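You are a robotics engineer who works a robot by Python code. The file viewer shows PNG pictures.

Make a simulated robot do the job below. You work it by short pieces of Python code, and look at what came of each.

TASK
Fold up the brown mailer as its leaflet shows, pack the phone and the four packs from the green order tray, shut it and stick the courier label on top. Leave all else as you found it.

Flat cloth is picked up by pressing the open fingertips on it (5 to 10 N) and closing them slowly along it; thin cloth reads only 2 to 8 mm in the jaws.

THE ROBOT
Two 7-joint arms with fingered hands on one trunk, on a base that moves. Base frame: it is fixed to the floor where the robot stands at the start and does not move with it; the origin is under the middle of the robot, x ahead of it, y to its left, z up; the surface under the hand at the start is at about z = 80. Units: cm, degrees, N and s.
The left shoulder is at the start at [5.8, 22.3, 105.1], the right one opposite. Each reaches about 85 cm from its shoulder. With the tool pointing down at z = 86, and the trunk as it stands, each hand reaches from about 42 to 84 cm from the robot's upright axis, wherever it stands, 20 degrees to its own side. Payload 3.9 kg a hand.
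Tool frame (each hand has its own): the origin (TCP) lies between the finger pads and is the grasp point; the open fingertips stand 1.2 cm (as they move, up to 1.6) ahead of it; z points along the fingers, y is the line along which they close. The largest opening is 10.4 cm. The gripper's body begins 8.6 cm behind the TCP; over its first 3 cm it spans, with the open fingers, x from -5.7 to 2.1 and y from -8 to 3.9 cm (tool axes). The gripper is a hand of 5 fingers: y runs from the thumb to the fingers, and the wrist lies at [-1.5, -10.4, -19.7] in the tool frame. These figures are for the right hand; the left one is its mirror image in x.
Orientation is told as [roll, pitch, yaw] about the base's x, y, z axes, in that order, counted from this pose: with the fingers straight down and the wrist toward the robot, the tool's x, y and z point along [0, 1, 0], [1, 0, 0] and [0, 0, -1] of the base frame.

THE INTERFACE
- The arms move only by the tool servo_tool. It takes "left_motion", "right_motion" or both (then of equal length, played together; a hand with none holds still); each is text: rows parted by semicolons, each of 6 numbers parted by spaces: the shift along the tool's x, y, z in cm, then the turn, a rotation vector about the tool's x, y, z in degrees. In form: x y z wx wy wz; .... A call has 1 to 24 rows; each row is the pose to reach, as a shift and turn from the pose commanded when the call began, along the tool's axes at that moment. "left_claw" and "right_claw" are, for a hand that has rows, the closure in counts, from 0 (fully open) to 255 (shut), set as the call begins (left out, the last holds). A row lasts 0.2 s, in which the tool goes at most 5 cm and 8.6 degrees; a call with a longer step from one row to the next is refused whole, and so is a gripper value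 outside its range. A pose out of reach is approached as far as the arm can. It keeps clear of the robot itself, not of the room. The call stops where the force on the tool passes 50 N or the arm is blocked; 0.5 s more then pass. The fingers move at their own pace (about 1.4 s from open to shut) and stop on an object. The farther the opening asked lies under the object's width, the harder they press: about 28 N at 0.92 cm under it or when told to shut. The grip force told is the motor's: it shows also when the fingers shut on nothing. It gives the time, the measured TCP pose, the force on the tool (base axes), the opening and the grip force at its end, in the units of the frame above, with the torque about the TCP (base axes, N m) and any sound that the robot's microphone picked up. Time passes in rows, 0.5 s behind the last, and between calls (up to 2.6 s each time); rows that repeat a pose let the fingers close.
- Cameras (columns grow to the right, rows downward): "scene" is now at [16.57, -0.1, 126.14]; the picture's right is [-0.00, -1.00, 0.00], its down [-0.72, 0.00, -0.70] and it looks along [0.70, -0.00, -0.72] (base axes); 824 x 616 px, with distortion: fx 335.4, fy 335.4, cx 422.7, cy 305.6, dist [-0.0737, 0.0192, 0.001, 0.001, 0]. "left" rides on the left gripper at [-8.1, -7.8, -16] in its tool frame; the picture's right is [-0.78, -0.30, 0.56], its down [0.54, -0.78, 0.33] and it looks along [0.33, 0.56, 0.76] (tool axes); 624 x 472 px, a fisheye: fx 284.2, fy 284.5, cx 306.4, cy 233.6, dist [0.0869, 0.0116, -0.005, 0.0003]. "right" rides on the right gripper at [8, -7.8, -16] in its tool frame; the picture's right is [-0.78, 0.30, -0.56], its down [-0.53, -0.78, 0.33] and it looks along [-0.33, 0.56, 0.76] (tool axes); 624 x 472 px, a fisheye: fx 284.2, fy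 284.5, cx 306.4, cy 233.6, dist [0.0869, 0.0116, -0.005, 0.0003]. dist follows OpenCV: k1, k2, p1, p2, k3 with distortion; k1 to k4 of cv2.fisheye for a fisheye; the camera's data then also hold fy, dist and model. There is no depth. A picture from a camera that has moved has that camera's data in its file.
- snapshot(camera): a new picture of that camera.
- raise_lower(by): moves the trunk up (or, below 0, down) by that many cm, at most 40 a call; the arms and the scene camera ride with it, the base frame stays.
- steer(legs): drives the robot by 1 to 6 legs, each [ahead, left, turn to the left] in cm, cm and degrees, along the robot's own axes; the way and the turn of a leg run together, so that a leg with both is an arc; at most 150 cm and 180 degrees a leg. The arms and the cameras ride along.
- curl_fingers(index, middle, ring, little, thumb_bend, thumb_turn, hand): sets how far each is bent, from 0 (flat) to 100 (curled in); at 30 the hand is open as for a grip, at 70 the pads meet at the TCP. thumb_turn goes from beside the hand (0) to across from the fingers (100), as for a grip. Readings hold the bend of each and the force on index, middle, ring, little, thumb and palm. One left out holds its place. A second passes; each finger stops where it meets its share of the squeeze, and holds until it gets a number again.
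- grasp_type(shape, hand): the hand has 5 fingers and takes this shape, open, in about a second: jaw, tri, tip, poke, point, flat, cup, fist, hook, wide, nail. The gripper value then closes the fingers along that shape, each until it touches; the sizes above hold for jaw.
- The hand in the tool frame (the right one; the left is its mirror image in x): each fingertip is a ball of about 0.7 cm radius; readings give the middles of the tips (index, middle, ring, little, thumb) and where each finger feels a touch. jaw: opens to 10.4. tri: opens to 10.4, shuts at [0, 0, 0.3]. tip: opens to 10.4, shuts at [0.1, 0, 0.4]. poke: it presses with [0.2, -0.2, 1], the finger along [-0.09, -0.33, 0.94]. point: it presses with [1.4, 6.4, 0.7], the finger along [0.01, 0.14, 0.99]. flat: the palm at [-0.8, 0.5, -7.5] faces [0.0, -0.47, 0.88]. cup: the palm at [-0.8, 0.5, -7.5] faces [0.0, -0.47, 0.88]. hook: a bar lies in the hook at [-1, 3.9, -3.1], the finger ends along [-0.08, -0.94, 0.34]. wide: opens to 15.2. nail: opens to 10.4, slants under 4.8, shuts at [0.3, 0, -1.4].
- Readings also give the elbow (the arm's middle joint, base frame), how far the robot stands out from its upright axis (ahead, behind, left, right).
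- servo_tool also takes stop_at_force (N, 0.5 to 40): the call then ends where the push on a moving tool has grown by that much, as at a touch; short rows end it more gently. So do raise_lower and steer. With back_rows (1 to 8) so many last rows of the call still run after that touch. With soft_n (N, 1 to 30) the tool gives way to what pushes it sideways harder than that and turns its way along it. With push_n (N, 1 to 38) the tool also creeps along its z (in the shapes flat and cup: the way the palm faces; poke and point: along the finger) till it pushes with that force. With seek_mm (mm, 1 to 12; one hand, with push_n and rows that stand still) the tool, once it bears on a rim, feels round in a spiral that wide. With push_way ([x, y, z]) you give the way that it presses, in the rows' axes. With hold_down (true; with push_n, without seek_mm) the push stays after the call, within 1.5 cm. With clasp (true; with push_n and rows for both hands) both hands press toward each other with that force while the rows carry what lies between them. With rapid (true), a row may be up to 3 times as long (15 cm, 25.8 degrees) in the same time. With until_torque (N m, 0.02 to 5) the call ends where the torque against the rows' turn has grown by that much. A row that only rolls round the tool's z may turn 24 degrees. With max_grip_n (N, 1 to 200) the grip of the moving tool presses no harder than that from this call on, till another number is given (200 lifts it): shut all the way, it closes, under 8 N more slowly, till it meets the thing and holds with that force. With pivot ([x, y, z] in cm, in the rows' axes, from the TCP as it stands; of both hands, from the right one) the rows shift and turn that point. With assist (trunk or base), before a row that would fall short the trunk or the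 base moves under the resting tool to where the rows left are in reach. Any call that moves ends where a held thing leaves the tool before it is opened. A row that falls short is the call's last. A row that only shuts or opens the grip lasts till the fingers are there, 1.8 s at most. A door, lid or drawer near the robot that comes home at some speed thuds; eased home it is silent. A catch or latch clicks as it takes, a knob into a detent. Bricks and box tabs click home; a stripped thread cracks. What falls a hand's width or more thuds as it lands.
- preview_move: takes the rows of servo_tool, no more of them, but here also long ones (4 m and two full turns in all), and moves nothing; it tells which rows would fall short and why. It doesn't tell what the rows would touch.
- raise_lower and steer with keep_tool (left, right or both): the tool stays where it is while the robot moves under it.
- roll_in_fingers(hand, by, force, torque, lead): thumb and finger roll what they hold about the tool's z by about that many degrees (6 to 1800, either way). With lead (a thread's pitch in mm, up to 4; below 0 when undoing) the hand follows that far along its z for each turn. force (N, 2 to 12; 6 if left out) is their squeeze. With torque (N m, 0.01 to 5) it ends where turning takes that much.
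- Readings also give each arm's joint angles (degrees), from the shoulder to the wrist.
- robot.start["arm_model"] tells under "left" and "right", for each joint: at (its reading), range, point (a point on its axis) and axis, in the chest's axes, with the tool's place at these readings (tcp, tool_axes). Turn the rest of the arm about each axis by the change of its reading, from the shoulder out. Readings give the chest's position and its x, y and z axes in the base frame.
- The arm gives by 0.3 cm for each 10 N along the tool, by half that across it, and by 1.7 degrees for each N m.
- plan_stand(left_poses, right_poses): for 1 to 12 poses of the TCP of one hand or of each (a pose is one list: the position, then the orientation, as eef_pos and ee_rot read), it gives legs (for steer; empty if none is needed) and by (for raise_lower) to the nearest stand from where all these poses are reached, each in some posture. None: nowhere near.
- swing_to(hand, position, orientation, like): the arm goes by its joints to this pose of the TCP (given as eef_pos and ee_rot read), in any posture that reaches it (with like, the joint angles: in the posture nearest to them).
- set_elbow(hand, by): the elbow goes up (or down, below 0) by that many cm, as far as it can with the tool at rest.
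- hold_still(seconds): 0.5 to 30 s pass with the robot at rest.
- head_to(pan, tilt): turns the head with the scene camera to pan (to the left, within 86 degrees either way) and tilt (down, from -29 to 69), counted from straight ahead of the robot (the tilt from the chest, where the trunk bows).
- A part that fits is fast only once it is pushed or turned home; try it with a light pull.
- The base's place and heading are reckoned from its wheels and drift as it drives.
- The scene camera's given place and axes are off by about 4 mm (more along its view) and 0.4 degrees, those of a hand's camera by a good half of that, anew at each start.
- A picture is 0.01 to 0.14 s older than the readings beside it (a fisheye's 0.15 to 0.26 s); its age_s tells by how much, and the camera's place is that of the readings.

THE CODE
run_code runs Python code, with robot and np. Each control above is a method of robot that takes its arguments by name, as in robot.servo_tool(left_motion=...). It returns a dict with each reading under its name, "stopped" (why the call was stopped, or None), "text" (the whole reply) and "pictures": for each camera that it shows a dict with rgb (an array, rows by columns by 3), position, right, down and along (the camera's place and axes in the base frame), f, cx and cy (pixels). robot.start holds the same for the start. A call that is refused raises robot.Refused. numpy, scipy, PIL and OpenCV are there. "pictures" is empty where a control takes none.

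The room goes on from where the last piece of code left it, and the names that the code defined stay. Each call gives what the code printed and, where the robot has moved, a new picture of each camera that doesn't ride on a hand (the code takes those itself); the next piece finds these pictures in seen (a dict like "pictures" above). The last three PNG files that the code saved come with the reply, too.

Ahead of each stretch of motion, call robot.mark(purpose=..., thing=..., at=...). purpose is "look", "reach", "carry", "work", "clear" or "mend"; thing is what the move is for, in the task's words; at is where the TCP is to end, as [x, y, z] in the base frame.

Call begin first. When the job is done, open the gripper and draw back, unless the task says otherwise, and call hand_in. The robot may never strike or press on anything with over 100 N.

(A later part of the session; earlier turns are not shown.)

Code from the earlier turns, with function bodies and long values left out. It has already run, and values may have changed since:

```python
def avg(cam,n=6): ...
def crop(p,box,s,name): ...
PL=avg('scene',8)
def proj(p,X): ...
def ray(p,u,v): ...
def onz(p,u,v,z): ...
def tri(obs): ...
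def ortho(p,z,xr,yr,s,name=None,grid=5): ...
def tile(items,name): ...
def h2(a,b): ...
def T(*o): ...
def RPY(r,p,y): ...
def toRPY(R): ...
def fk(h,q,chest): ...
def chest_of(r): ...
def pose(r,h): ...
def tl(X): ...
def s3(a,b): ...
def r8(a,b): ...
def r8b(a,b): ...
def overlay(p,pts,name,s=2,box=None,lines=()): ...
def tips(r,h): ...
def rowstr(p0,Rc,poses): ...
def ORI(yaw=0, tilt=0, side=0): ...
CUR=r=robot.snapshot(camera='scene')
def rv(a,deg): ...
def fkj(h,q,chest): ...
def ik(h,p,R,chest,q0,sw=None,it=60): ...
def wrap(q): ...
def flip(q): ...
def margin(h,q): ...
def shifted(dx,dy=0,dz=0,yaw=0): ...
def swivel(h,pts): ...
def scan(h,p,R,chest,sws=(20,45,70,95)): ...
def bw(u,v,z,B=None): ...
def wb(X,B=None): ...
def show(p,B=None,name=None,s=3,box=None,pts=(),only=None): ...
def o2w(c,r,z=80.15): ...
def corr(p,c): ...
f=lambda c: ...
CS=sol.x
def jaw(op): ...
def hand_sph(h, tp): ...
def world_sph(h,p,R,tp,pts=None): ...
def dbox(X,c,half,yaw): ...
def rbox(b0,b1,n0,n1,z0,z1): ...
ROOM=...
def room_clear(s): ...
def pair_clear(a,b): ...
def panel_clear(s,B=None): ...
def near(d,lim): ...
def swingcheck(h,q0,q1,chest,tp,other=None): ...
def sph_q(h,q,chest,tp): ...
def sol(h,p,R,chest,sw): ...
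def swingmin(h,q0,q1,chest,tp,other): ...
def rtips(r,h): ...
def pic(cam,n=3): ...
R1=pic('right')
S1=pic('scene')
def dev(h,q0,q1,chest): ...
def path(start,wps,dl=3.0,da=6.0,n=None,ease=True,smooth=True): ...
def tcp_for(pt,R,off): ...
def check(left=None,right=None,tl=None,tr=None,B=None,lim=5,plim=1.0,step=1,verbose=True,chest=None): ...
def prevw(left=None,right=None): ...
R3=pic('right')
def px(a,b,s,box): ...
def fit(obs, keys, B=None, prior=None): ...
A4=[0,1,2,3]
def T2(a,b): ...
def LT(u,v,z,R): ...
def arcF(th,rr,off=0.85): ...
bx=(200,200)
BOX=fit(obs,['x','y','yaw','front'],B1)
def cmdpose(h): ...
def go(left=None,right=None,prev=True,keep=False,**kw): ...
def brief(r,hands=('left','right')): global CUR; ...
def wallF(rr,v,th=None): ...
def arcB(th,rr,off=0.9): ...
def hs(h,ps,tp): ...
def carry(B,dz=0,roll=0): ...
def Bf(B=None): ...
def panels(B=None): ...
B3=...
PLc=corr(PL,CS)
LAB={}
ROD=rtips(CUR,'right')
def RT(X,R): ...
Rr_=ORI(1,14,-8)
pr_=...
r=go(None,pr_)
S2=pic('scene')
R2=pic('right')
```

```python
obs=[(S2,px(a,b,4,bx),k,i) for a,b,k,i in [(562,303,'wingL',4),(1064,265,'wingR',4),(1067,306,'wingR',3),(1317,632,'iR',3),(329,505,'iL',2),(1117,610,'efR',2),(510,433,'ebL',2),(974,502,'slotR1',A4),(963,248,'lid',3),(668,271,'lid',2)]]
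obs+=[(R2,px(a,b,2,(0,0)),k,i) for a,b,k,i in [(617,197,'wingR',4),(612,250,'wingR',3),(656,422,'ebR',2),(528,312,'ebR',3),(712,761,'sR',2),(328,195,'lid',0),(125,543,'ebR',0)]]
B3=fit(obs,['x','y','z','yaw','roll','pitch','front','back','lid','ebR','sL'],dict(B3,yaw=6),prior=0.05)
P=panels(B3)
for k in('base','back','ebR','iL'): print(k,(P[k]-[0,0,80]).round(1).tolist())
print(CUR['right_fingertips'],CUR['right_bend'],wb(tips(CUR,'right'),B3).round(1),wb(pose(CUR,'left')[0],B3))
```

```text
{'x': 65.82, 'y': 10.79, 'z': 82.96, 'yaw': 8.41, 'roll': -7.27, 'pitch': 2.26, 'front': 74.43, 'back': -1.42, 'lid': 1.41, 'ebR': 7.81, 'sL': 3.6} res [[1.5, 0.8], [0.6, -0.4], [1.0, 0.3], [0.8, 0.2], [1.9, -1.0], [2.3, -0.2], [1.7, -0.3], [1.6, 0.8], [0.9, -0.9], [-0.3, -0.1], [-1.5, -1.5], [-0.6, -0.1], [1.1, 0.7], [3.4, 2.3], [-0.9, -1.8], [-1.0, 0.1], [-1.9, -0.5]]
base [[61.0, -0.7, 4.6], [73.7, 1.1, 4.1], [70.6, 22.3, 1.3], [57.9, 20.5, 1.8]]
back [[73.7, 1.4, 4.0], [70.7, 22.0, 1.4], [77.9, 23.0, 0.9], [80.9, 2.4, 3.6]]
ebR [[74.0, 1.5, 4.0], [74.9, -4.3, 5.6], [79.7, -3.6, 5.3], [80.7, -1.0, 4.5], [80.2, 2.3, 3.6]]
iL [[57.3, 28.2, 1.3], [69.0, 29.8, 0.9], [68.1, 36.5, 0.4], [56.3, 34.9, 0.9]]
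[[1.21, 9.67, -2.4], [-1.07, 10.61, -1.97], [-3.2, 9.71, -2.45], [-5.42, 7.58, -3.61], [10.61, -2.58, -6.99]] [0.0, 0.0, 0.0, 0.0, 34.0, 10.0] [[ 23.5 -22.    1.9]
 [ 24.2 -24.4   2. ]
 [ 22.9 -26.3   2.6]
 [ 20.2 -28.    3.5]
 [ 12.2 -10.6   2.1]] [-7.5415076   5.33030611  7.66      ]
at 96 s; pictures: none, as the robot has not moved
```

```python
ROD=rtips(CUR,'right')
robot.mark(purpose="carry", thing="brown mailer", at=[57.7,13.4,84.9])
pl=path(pose(CUR,'left'),[(np.array([57.6,13.9,84.95]),ORI(-11,18))],n=8)
pr_=path(pose(CUR,'right'),[RT([78.6,2.6,82.5],ORI(3,21,-1))],n=8)
check(pl,pr_,B=B3,step=7,lim=3,plim=0)
r=go(pl,pr_);print(tips(r,'right').round(1))
L2=pic('left');S2=pic('scene');R2=pic('right');B4=dict(B3,x=65.3,y=9,z=81.3,yaw=2,roll=-3,pitch=-5);show(S2,B4,'b.png',4,(200,200,620,500));show(R2,B4,'c.png',2);show(L2,B4,'a.png',2)
```

```text
0  l:[57.6 14.9 87.4] {} r:[83.5 -9.2 77.4] {'table': 1.3} pair 14.3
7  l:[57.6 13.9 85. ] {} r:[84.  -7.9 77.1] {'table': 1.8} pair 13.0
t 98.5 stopped: None
left [57.45, 13.92, 84.96] [0.2, -17.9, -11.1] F [-1.6, 0.2, 1.1] op 0.01 g 27.8 ff [19.6, 6.6, 0.9, 0.1, 27.1, 0.1] q [18, 32, -33, 129, 12, -70, 31] sw 40 {}
right [83.82, -8.23, 77.11] [-0.8, -20.9, 2.6] F [0.9, -1.1, 0.0] op 14.76 g 0.6 ff [0.1, 0.0, 0.0, 0.0, 1.2, 0.1] q [66, 24, -87, 70, 8, -52, 84] sw 83 {'table': 1.4}
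  > left_touch: [[-0.74, 0.33, 0.28], [1.08, -0.28, 0.36], [2.5, -0.64, -0.11], -, [0.04, -0.28, 0.29]]
  > right_touch: [-, -, -, -, [4.22, -2.52, -9.38]]
[[ 91.9  -6.6  82.8]
 [ 93.1  -8.9  82.7]
 [ 92.1 -11.   82.9]
 [ 89.8 -13.3  83.3]
 [ 78.1   2.2  82.1]]
at 98 s; pictures: scene, b.png, c.png, a.png
```

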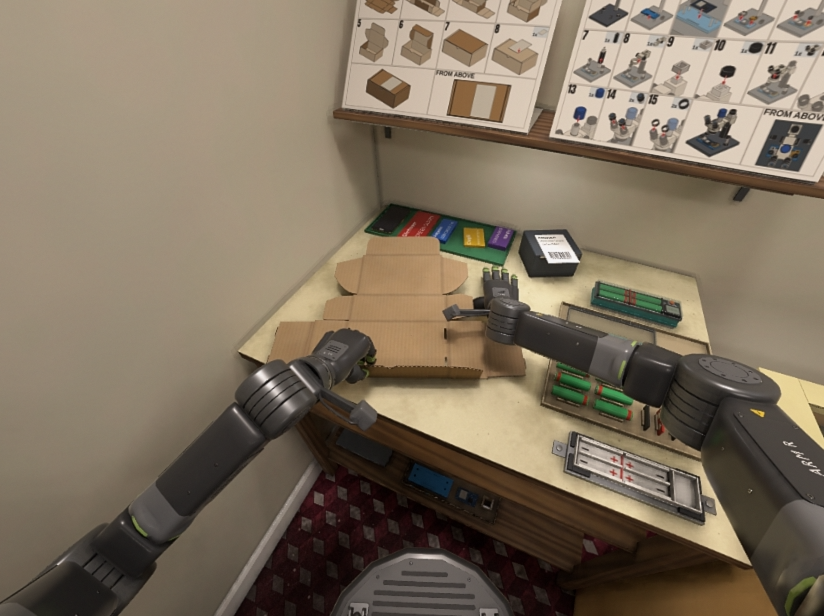

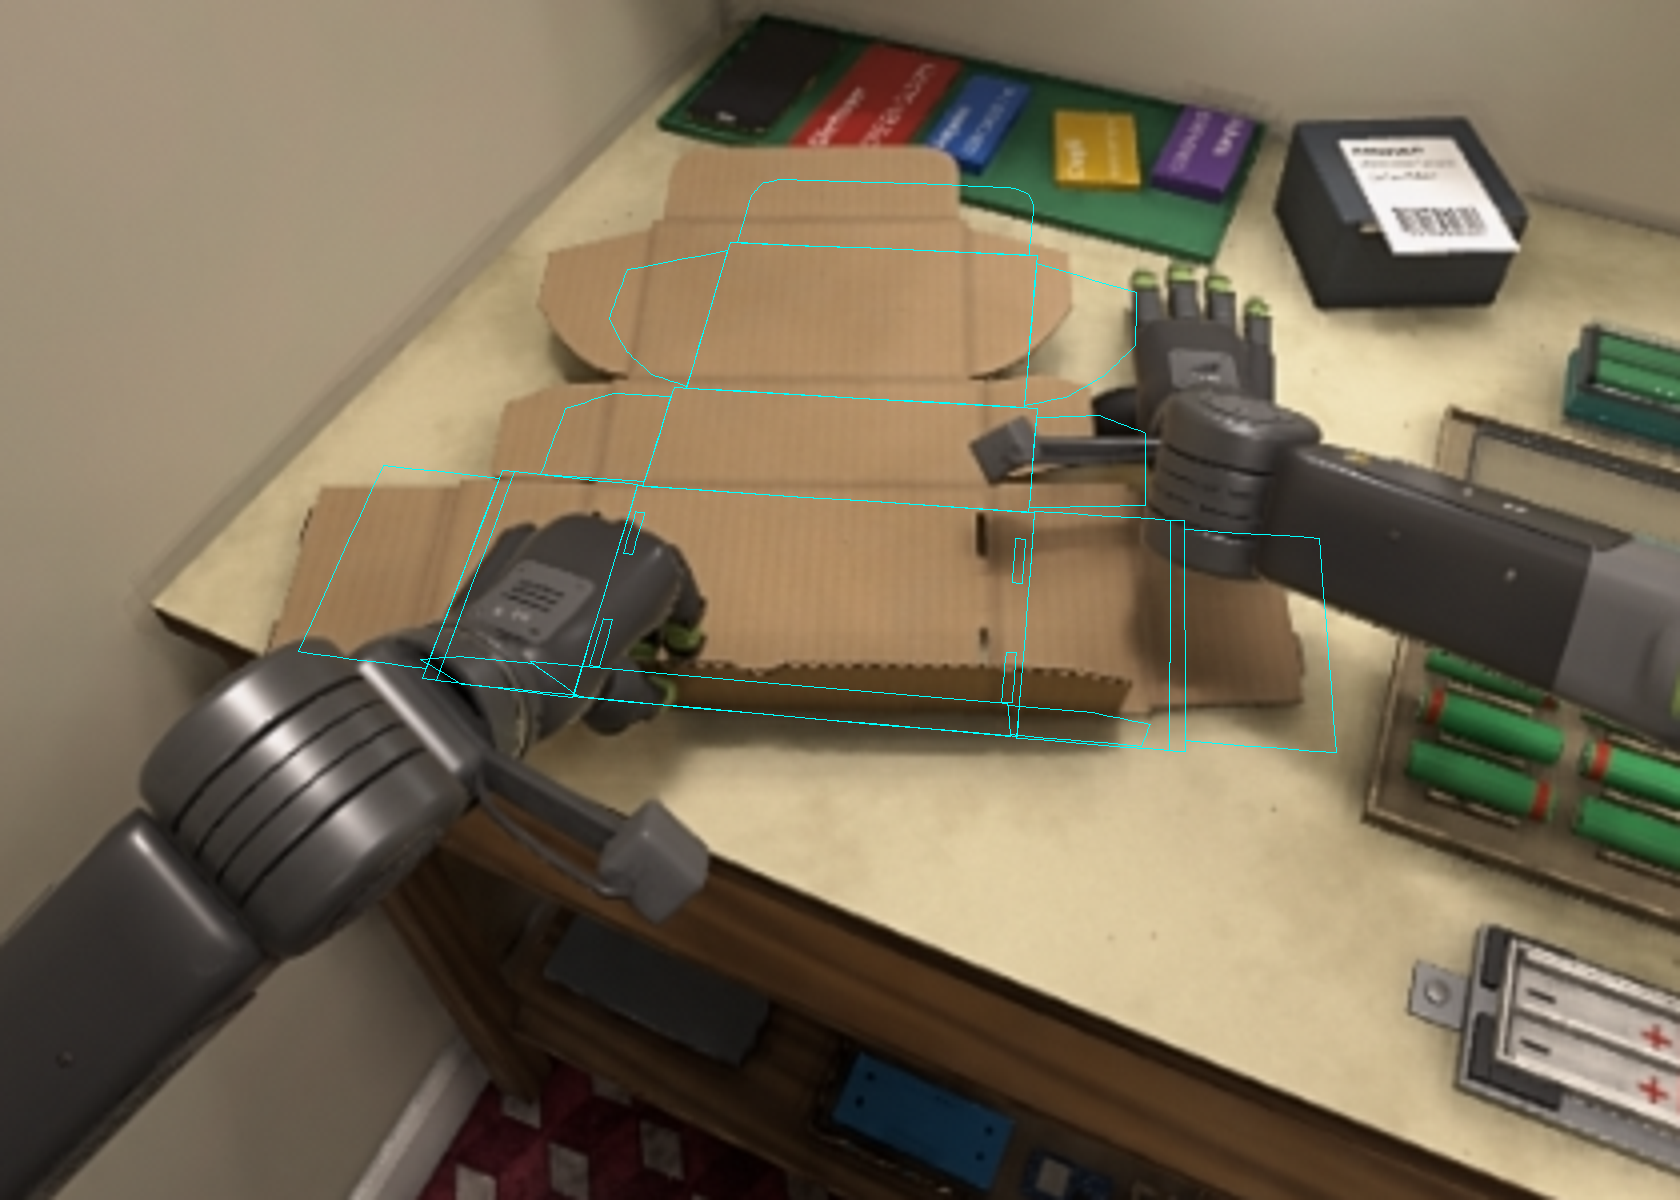

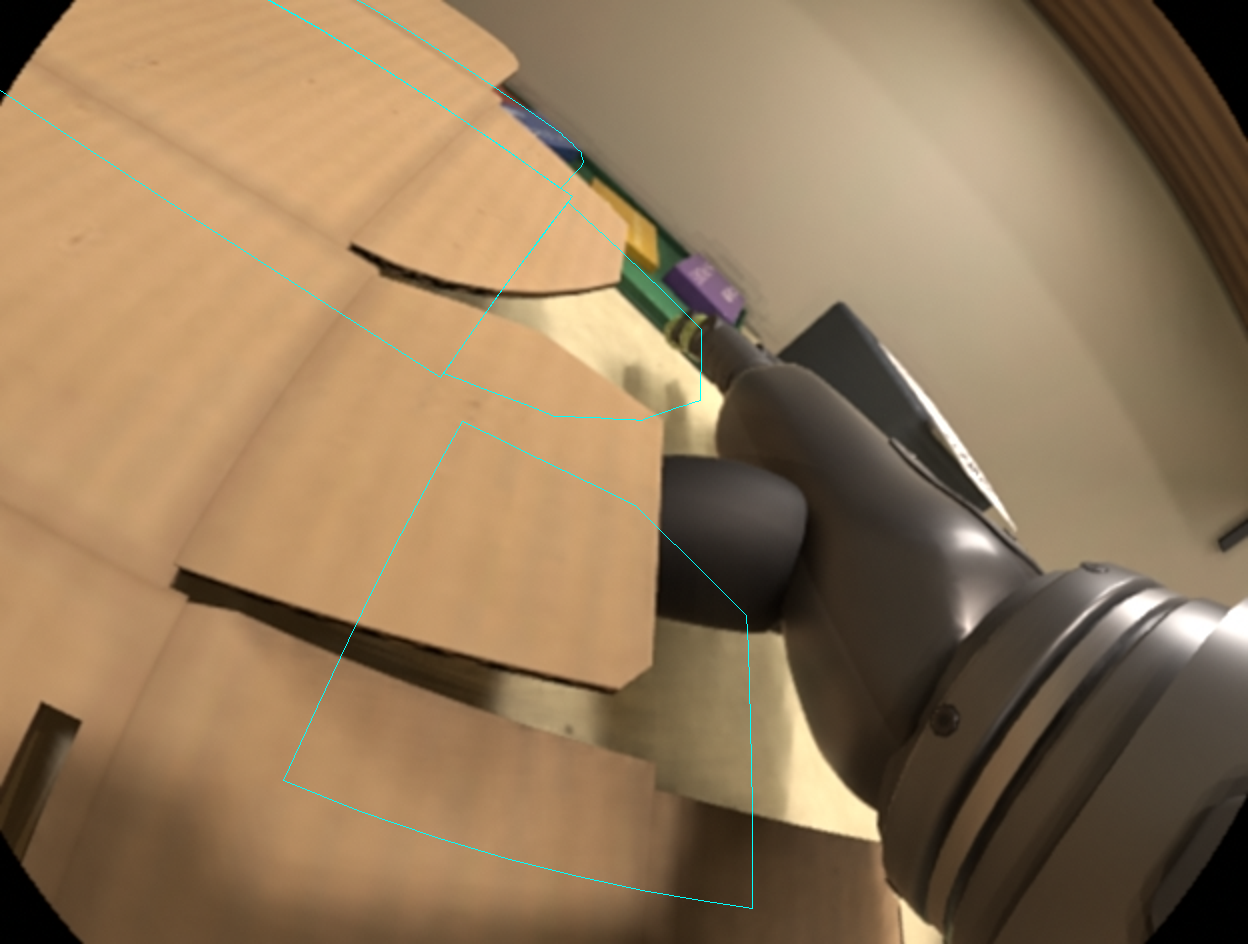

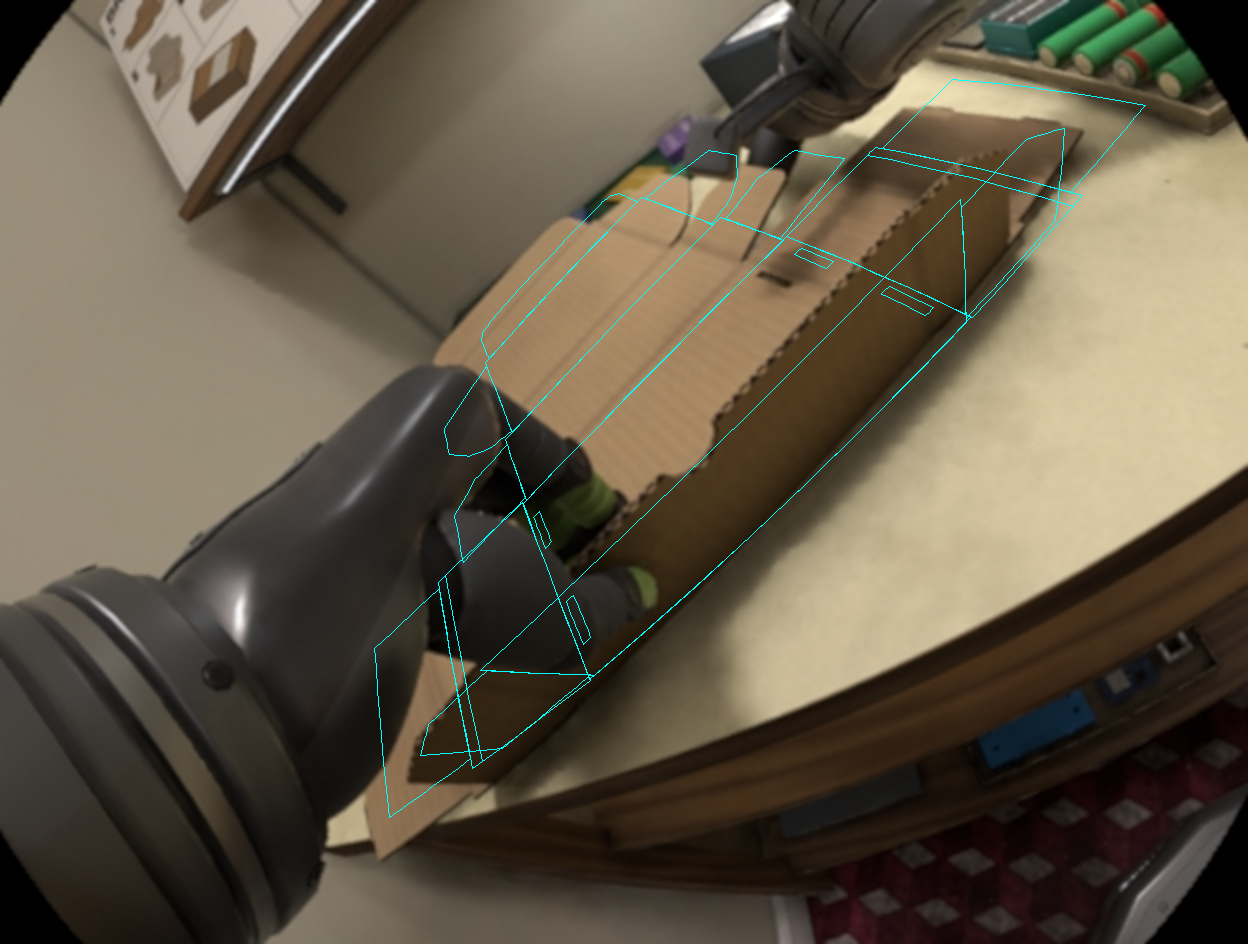

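```python
robot.mark(purpose="work", thing="brown mailer back wall", at=[84,-6.3,77.3])
p,R=pose(CUR,'left')
r=go([(p,R)]*6,keep=True,push_n=11,push_way=list(R.T@[0.15,0,-1]),hold_down=True)
p,R=pose(CUR,'right')
pr_=path((p,R),[(p+[-0.2,1.9,0.1],rv([0,0,1],2)@R)],n=5)
r=go(None,pr_);print(tips(r,'right').round(1),r['right_fingertips'][4])
L2=pic('left');S2=pic('scene');R2=pic('right');B4=dict(B3,x=65.3,y=11,z=81.3,yaw=8,roll=0,pitch=-10);show(S2,B4,'b.png',4,(200,200,620,500));show(R2,B4,'c.png',2)
```

```text
t 100.2 stopped: None
left [57.6, 14.01, 84.73] [0.3, -18.5, -11.2] F [-2.19, 0.39, 7.57] op 0.01 g 27.8 ff [21.4, 7.6, 0.8, 0.0, 29.1, 0.0] q [18, 32, -33, 129, 11, -69, 31] sw 40 {}
  > left_touch: [[-0.7, 0.31, 0.38], [1.06, -0.29, 0.37], [2.54, -0.82, -0.07], -, [0.12, -0.32, 0.19]]
  > right_touch: [-, -, -, -, [4.29, -2.73, -9.66]]
t 102.6 stopped: None
right [83.85, -6.26, 76.99] [-0.8, -21.0, 4.9] F [0.6, 0.2, -1.1] op 14.57 g 0.7 ff [0.0, 0.1, 0.0, 0.0, 0.9, 0.0] q [66, 22, -87, 69, 8, -50, 83] sw 82 {'table': 1.0}
  > left_touch: [[-0.75, 0.29, 0.4], [1.01, -0.38, 0.43], -, -, [0.07, -0.25, 0.18]]
  > right_touch: [-, -, -, -, [3.27, -2.36, -10.17]]
[[ 91.9  -4.3  82.7]
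 [ 93.1  -6.5  82.6]
 [ 92.3  -8.7  82.8]
 [ 90.  -11.1  83.1]
 [ 77.9   3.7  81.8]] [10.35, -3.04, -6.45]
at 103 s; pictures: scene, b.png, c.png
```

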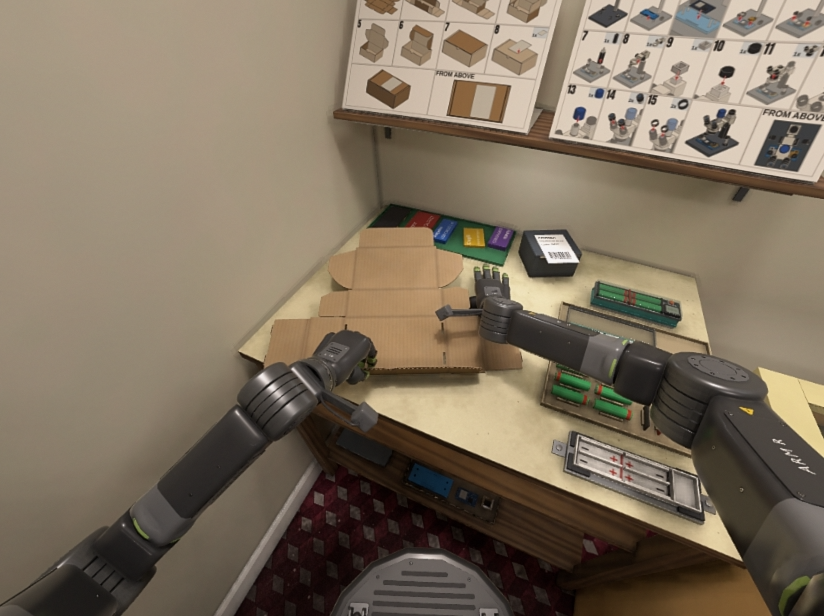

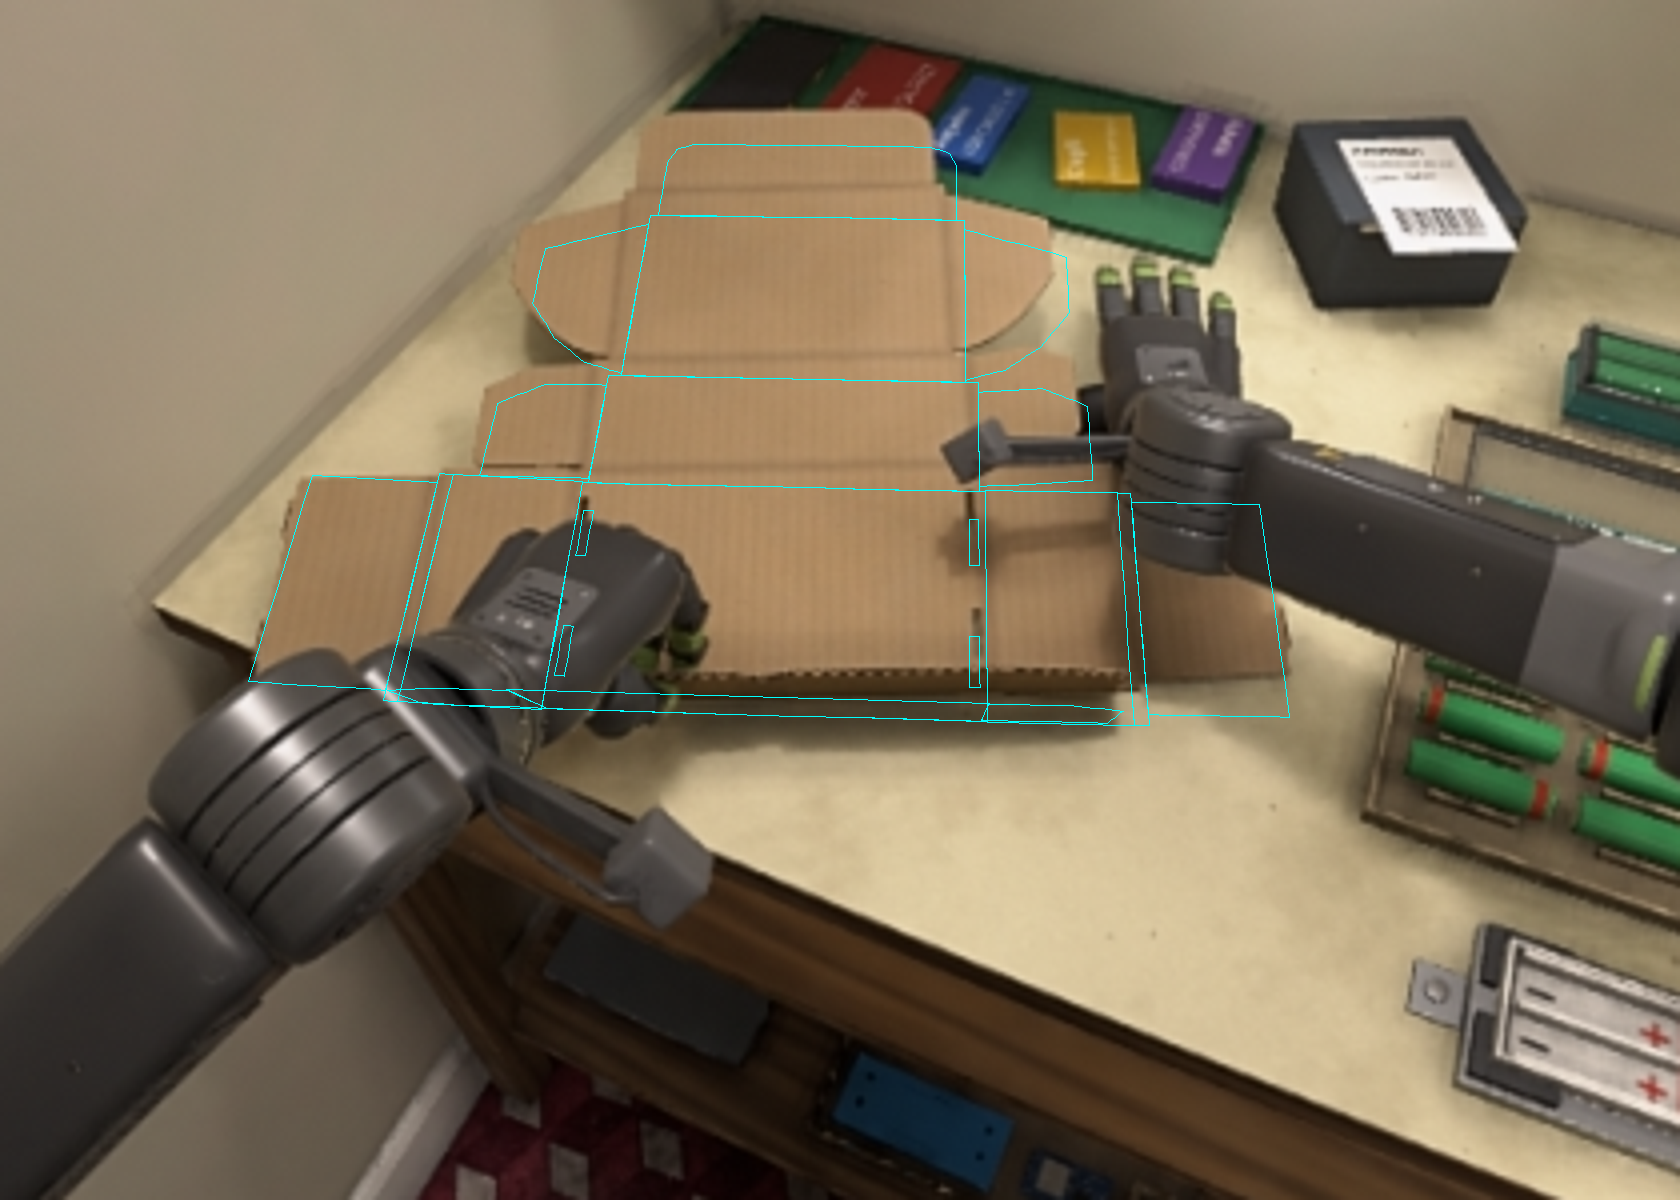

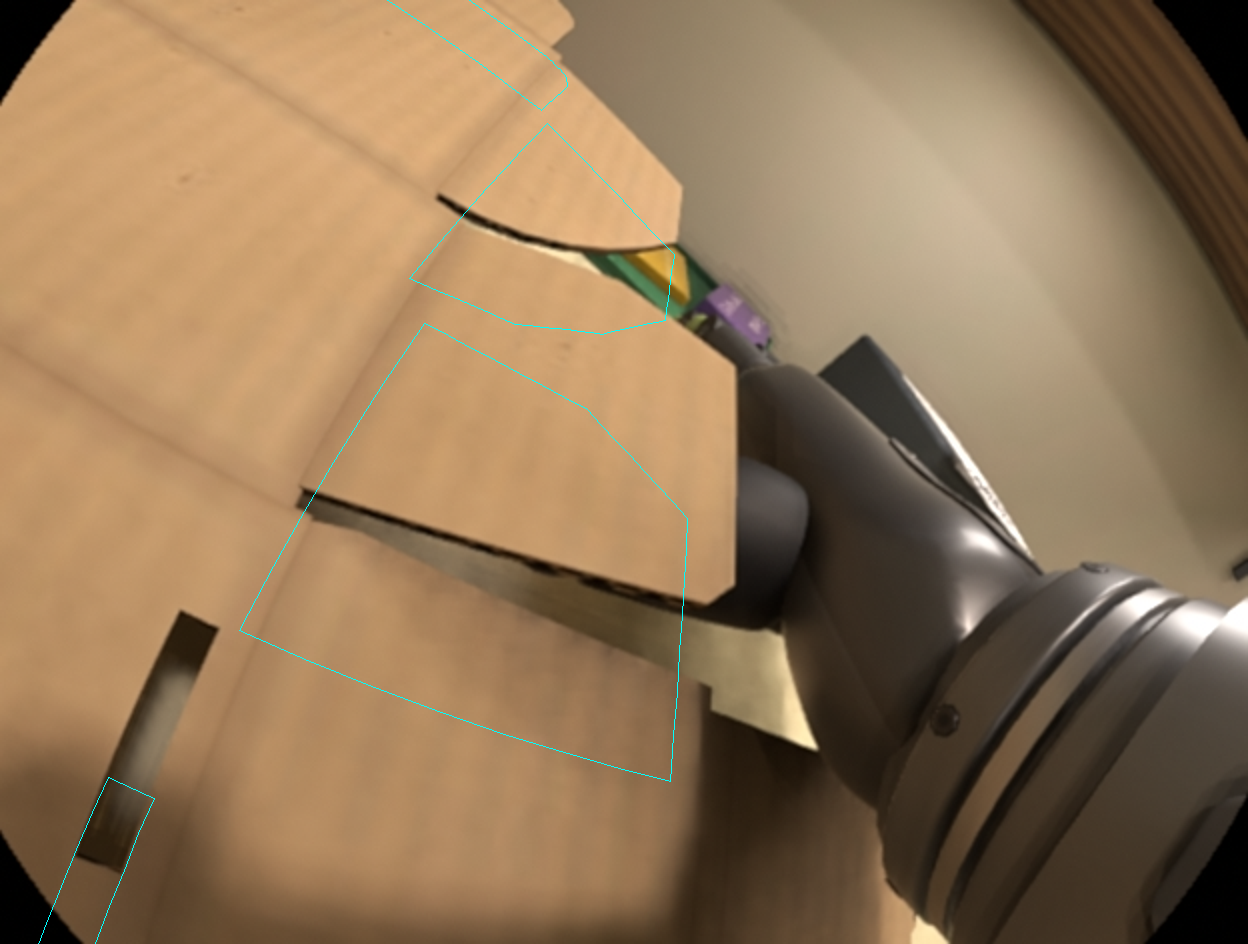

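```python
print(B4); print(BOX)
print(CUR['text'])
S=pic('scene');L=pic('left');R_=pic('right')
from PIL import Image
Image.fromarray(S['rgb'].astype(np.uint8)).resize((1648,1232),Image.LANCZOS).save('s.png')
Image.fromarray(L['rgb'].astype(np.uint8)).resize((1248,944),Image.LANCZOS).save('l.png')
Image.fromarray(R_['rgb'].astype(np.uint8)).resize((1248,944),Image.LANCZOS).save('r.png')
```

```text
{'x': 65.3, 'y': 11, 'yaw': 8, 'z': 81.3, 'front': 74.43, 'back': -1.42, 'lid': 1.41, 'flap': 0, 'wingL': 0, 'wingR': 0, 'efL': 0, 'efR': 0, 'ebL': 0, 'ebR': 7.81, 'sL': 3.6, 'sR': 0.28, 'iL': 0, 'iR': 0, 'roll': 0, 'pitch': -10}
{'x': 67.88, 'y': 8.27, 'yaw': -3.93, 'z': 80.15, 'front': 71.05, 'back': 0, 'lid': 0, 'flap': 0, 'wingL': 0, 'wingR': 0, 'efL': 0, 'efR': 0, 'ebL': 0, 'ebR': 0, 'sL': 0, 'sR': 0, 'iL': 0, 'iR': 0}
t: 102.6
left_eef_pos: [57.55, 13.92, 84.59]
left_ee_rot: [0.2, -18.5, -10.9]
left_contact_force: [-3.0, -0.7, 10.2]
left_still pressing with: 11
left_wrist_torque: [-0.04, -0.06, 0.21]
left_opening: 0.01
left_grip_force: 28.1
left_shape: jaw
left_bend: [70.0, 72.0, 73.0, 72.0, 70.0, 100.0]
left_finger forces: [23.1, 8.4, 0.3, 0.0, 30.5, 0.0]
left_fingertips: [[-0.58, 0.73, 0.39], [1.14, 0.13, 0.33], [2.72, -0.26, -0.21], [4.21, 0.2, -1.32], [0.05, -0.67, 0.3]]
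left_touch: [[-0.75, 0.29, 0.4], [1.01, -0.38, 0.43], -, -, [0.07, -0.25, 0.18]]
left_joint angles: [17.4, 32.0, -33.1, 128.8, 10.7, -68.8, 30.8]
left_elbow: [20.95, 36.5, 87.67]
right_eef_pos: [83.85, -6.26, 76.99]
right_ee_rot: [-0.8, -21.0, 4.9]
right_contact_force: [0.6, 0.2, -1.1]
right_wrist_torque: [-0.04, 0.04, -0.02]
right_opening: 14.57
right_grip_force: 0.7
right_shape: fingers
right_bend: [0.0, 0.0, 0.0, 0.0, 36.0, 15.0]
right_finger forces: [0.0, 0.1, 0.0, 0.0, 0.9, 0.0]
right_fingertips: [[1.21, 9.67, -2.4], [-1.07, 10.61, -1.97], [-3.2, 9.71, -2.45], [-5.42, 7.58, -3.61], [10.35, -3.04, -6.45]]
right_touch: [-, -, -, -, [3.27, -2.36, -10.17]]
right_joint angles: [66.4, 22.3, -87.1, 68.7, 7.7, -50.0, 83.0]
right_elbow: [49.54, -32.04, 101.07]
right joints allow a turn about the tool's z of: [80.0, -60.0]
trunk travel left (down, up): [-26.4, 12.7]
robot x, y, heading: [14.88, -3.61, 7.7]
stands out: [77.9, 38.7, 46.4, 39.8]
chest position: [13.8, -3.6, 114.91]
chest axes: [[0.9893, 0.1329, -0.0595], [-0.1331, 0.9911, -0.0001], [0.0589, 0.008, 0.9982]]
head pan, tilt: [2.1, 42.0]
stops so far: 1
at 103 s; pictures: s.png, l.png, r.png
```

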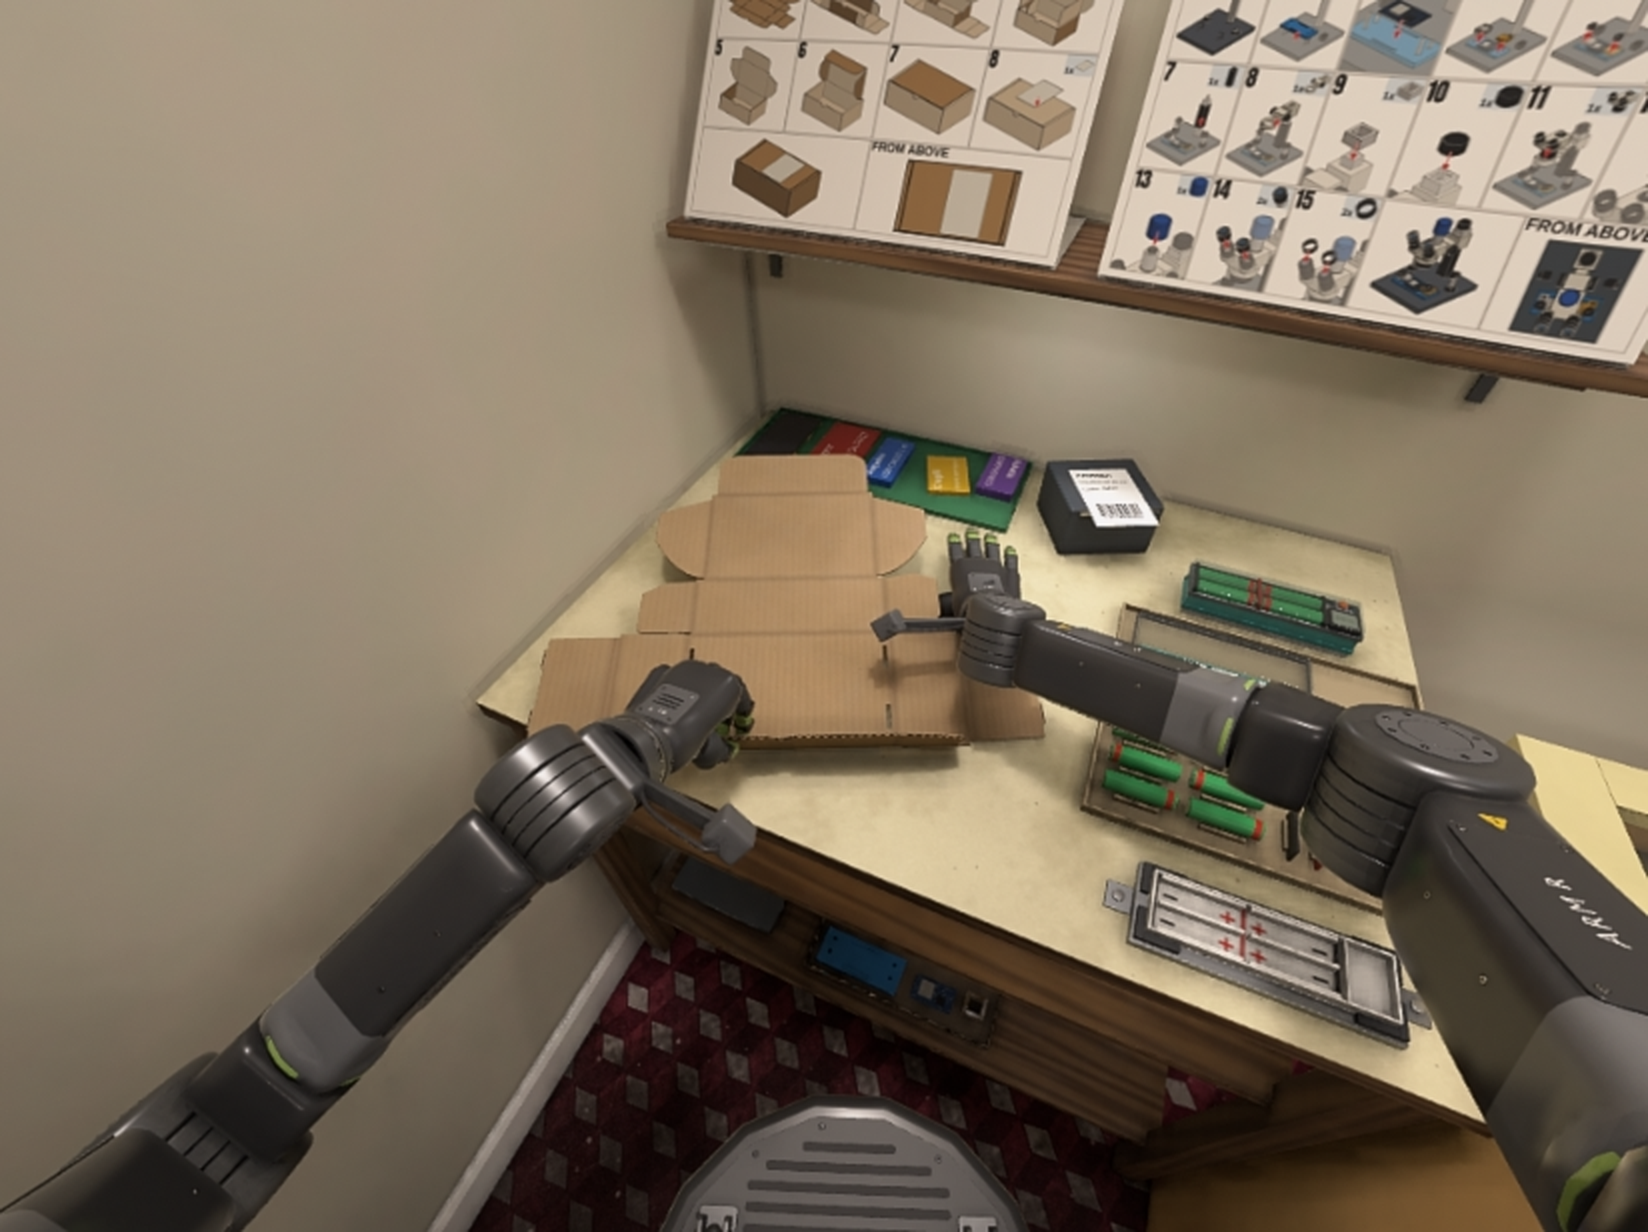

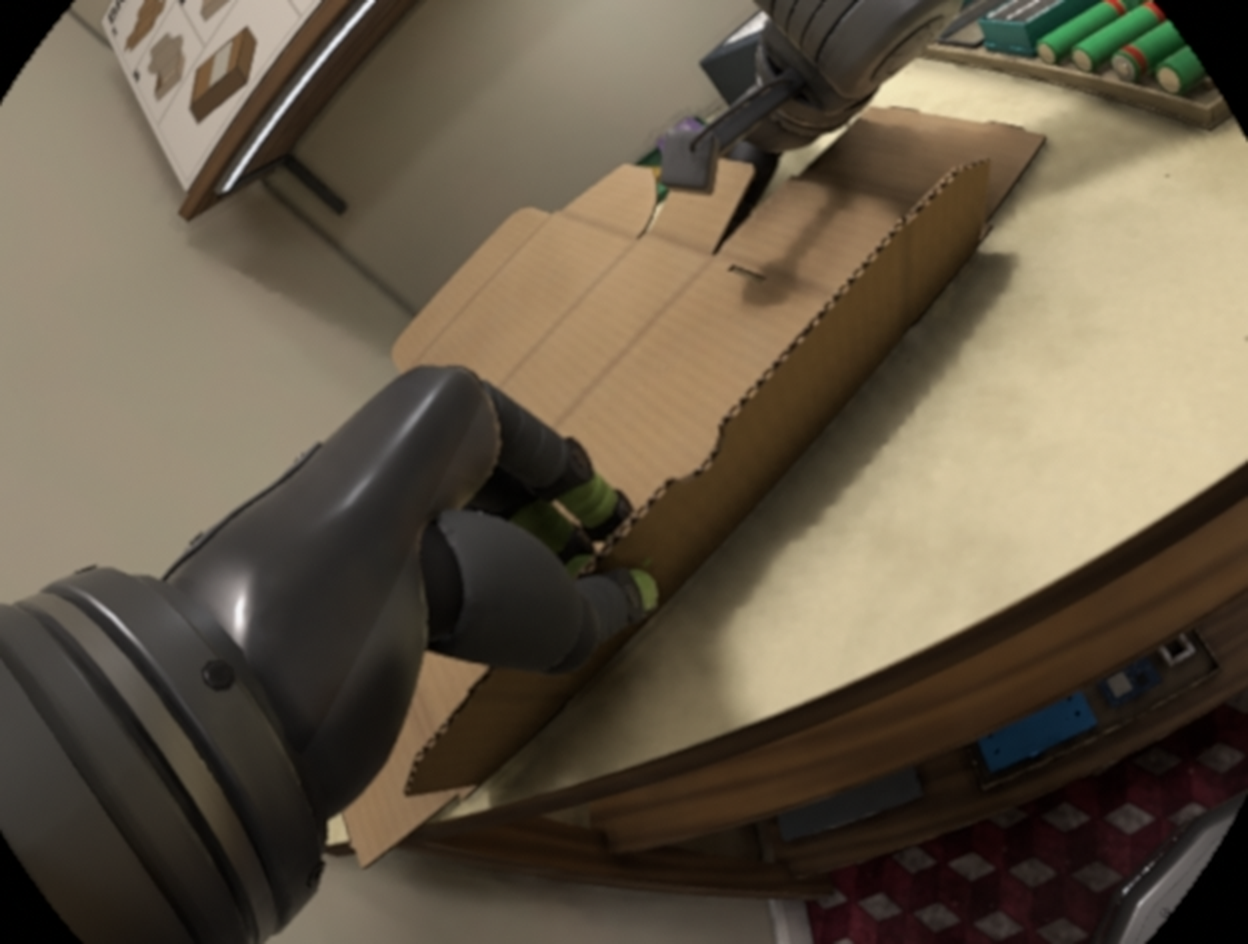

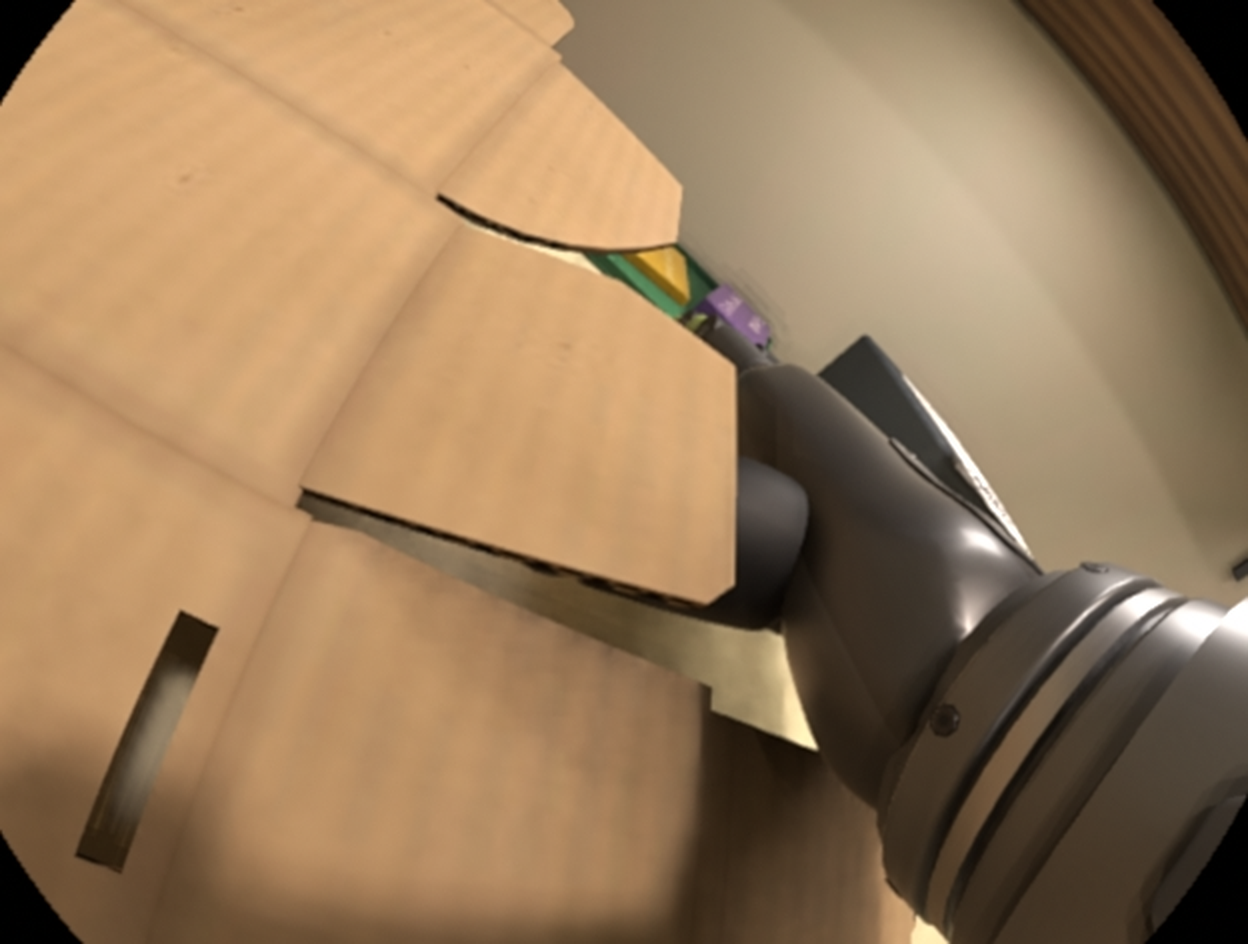

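```python
S2_,L2_,R2_=S,L,R_
bx=(200,200)
obs=[(S,px(517,227,4,bx),'wingL',4),(S,px(1050,220,4,bx),'wingR',4),(S,px(1053,272,4,bx),'wingR',3),(S,px(301,478,4,bx),'iL',2),(S,px(1286,675,4,bx),'iR',3),(S,px(485,388,4,bx),'ebL',2),
 (R_,px(683,186,2,(0,0)),'wingR',4),(R_,px(679,243,2,(0,0)),'wingR',3),(R_,px(738,367,2,(0,0)),'ebR',2),(R_,px(620,278,2,(0,0)),'ebR',3)]
B5=fit(obs,['x','y','z','yaw','pitch','roll','back','lid','ebR','sR','sL'],B4)
show(S,B5,'s.png',4,(200,200,620,500));show(R_,B5,'r.png',2);show(L,B5,'l.png',2)
```

```text
{'x': 66.63, 'y': 11.4, 'z': 80.68, 'yaw': 10.17, 'pitch': -20.02, 'roll': -0.69, 'back': -5.59, 'lid': -1.56, 'ebR': 22.18, 'sR': 10.68, 'sL': 3.56} res [[1.6, -0.0], [-0.4, -0.6], [0.2, 0.6], [0.9, -0.8], [-0.6, -0.2], [-0.1, 0.1], [0.1, -0.8], [-1.6, -0.5], [1.0, 0.4], [-0.2, 0.2]]
at 103 s; pictures: s.png, r.png, l.png
```

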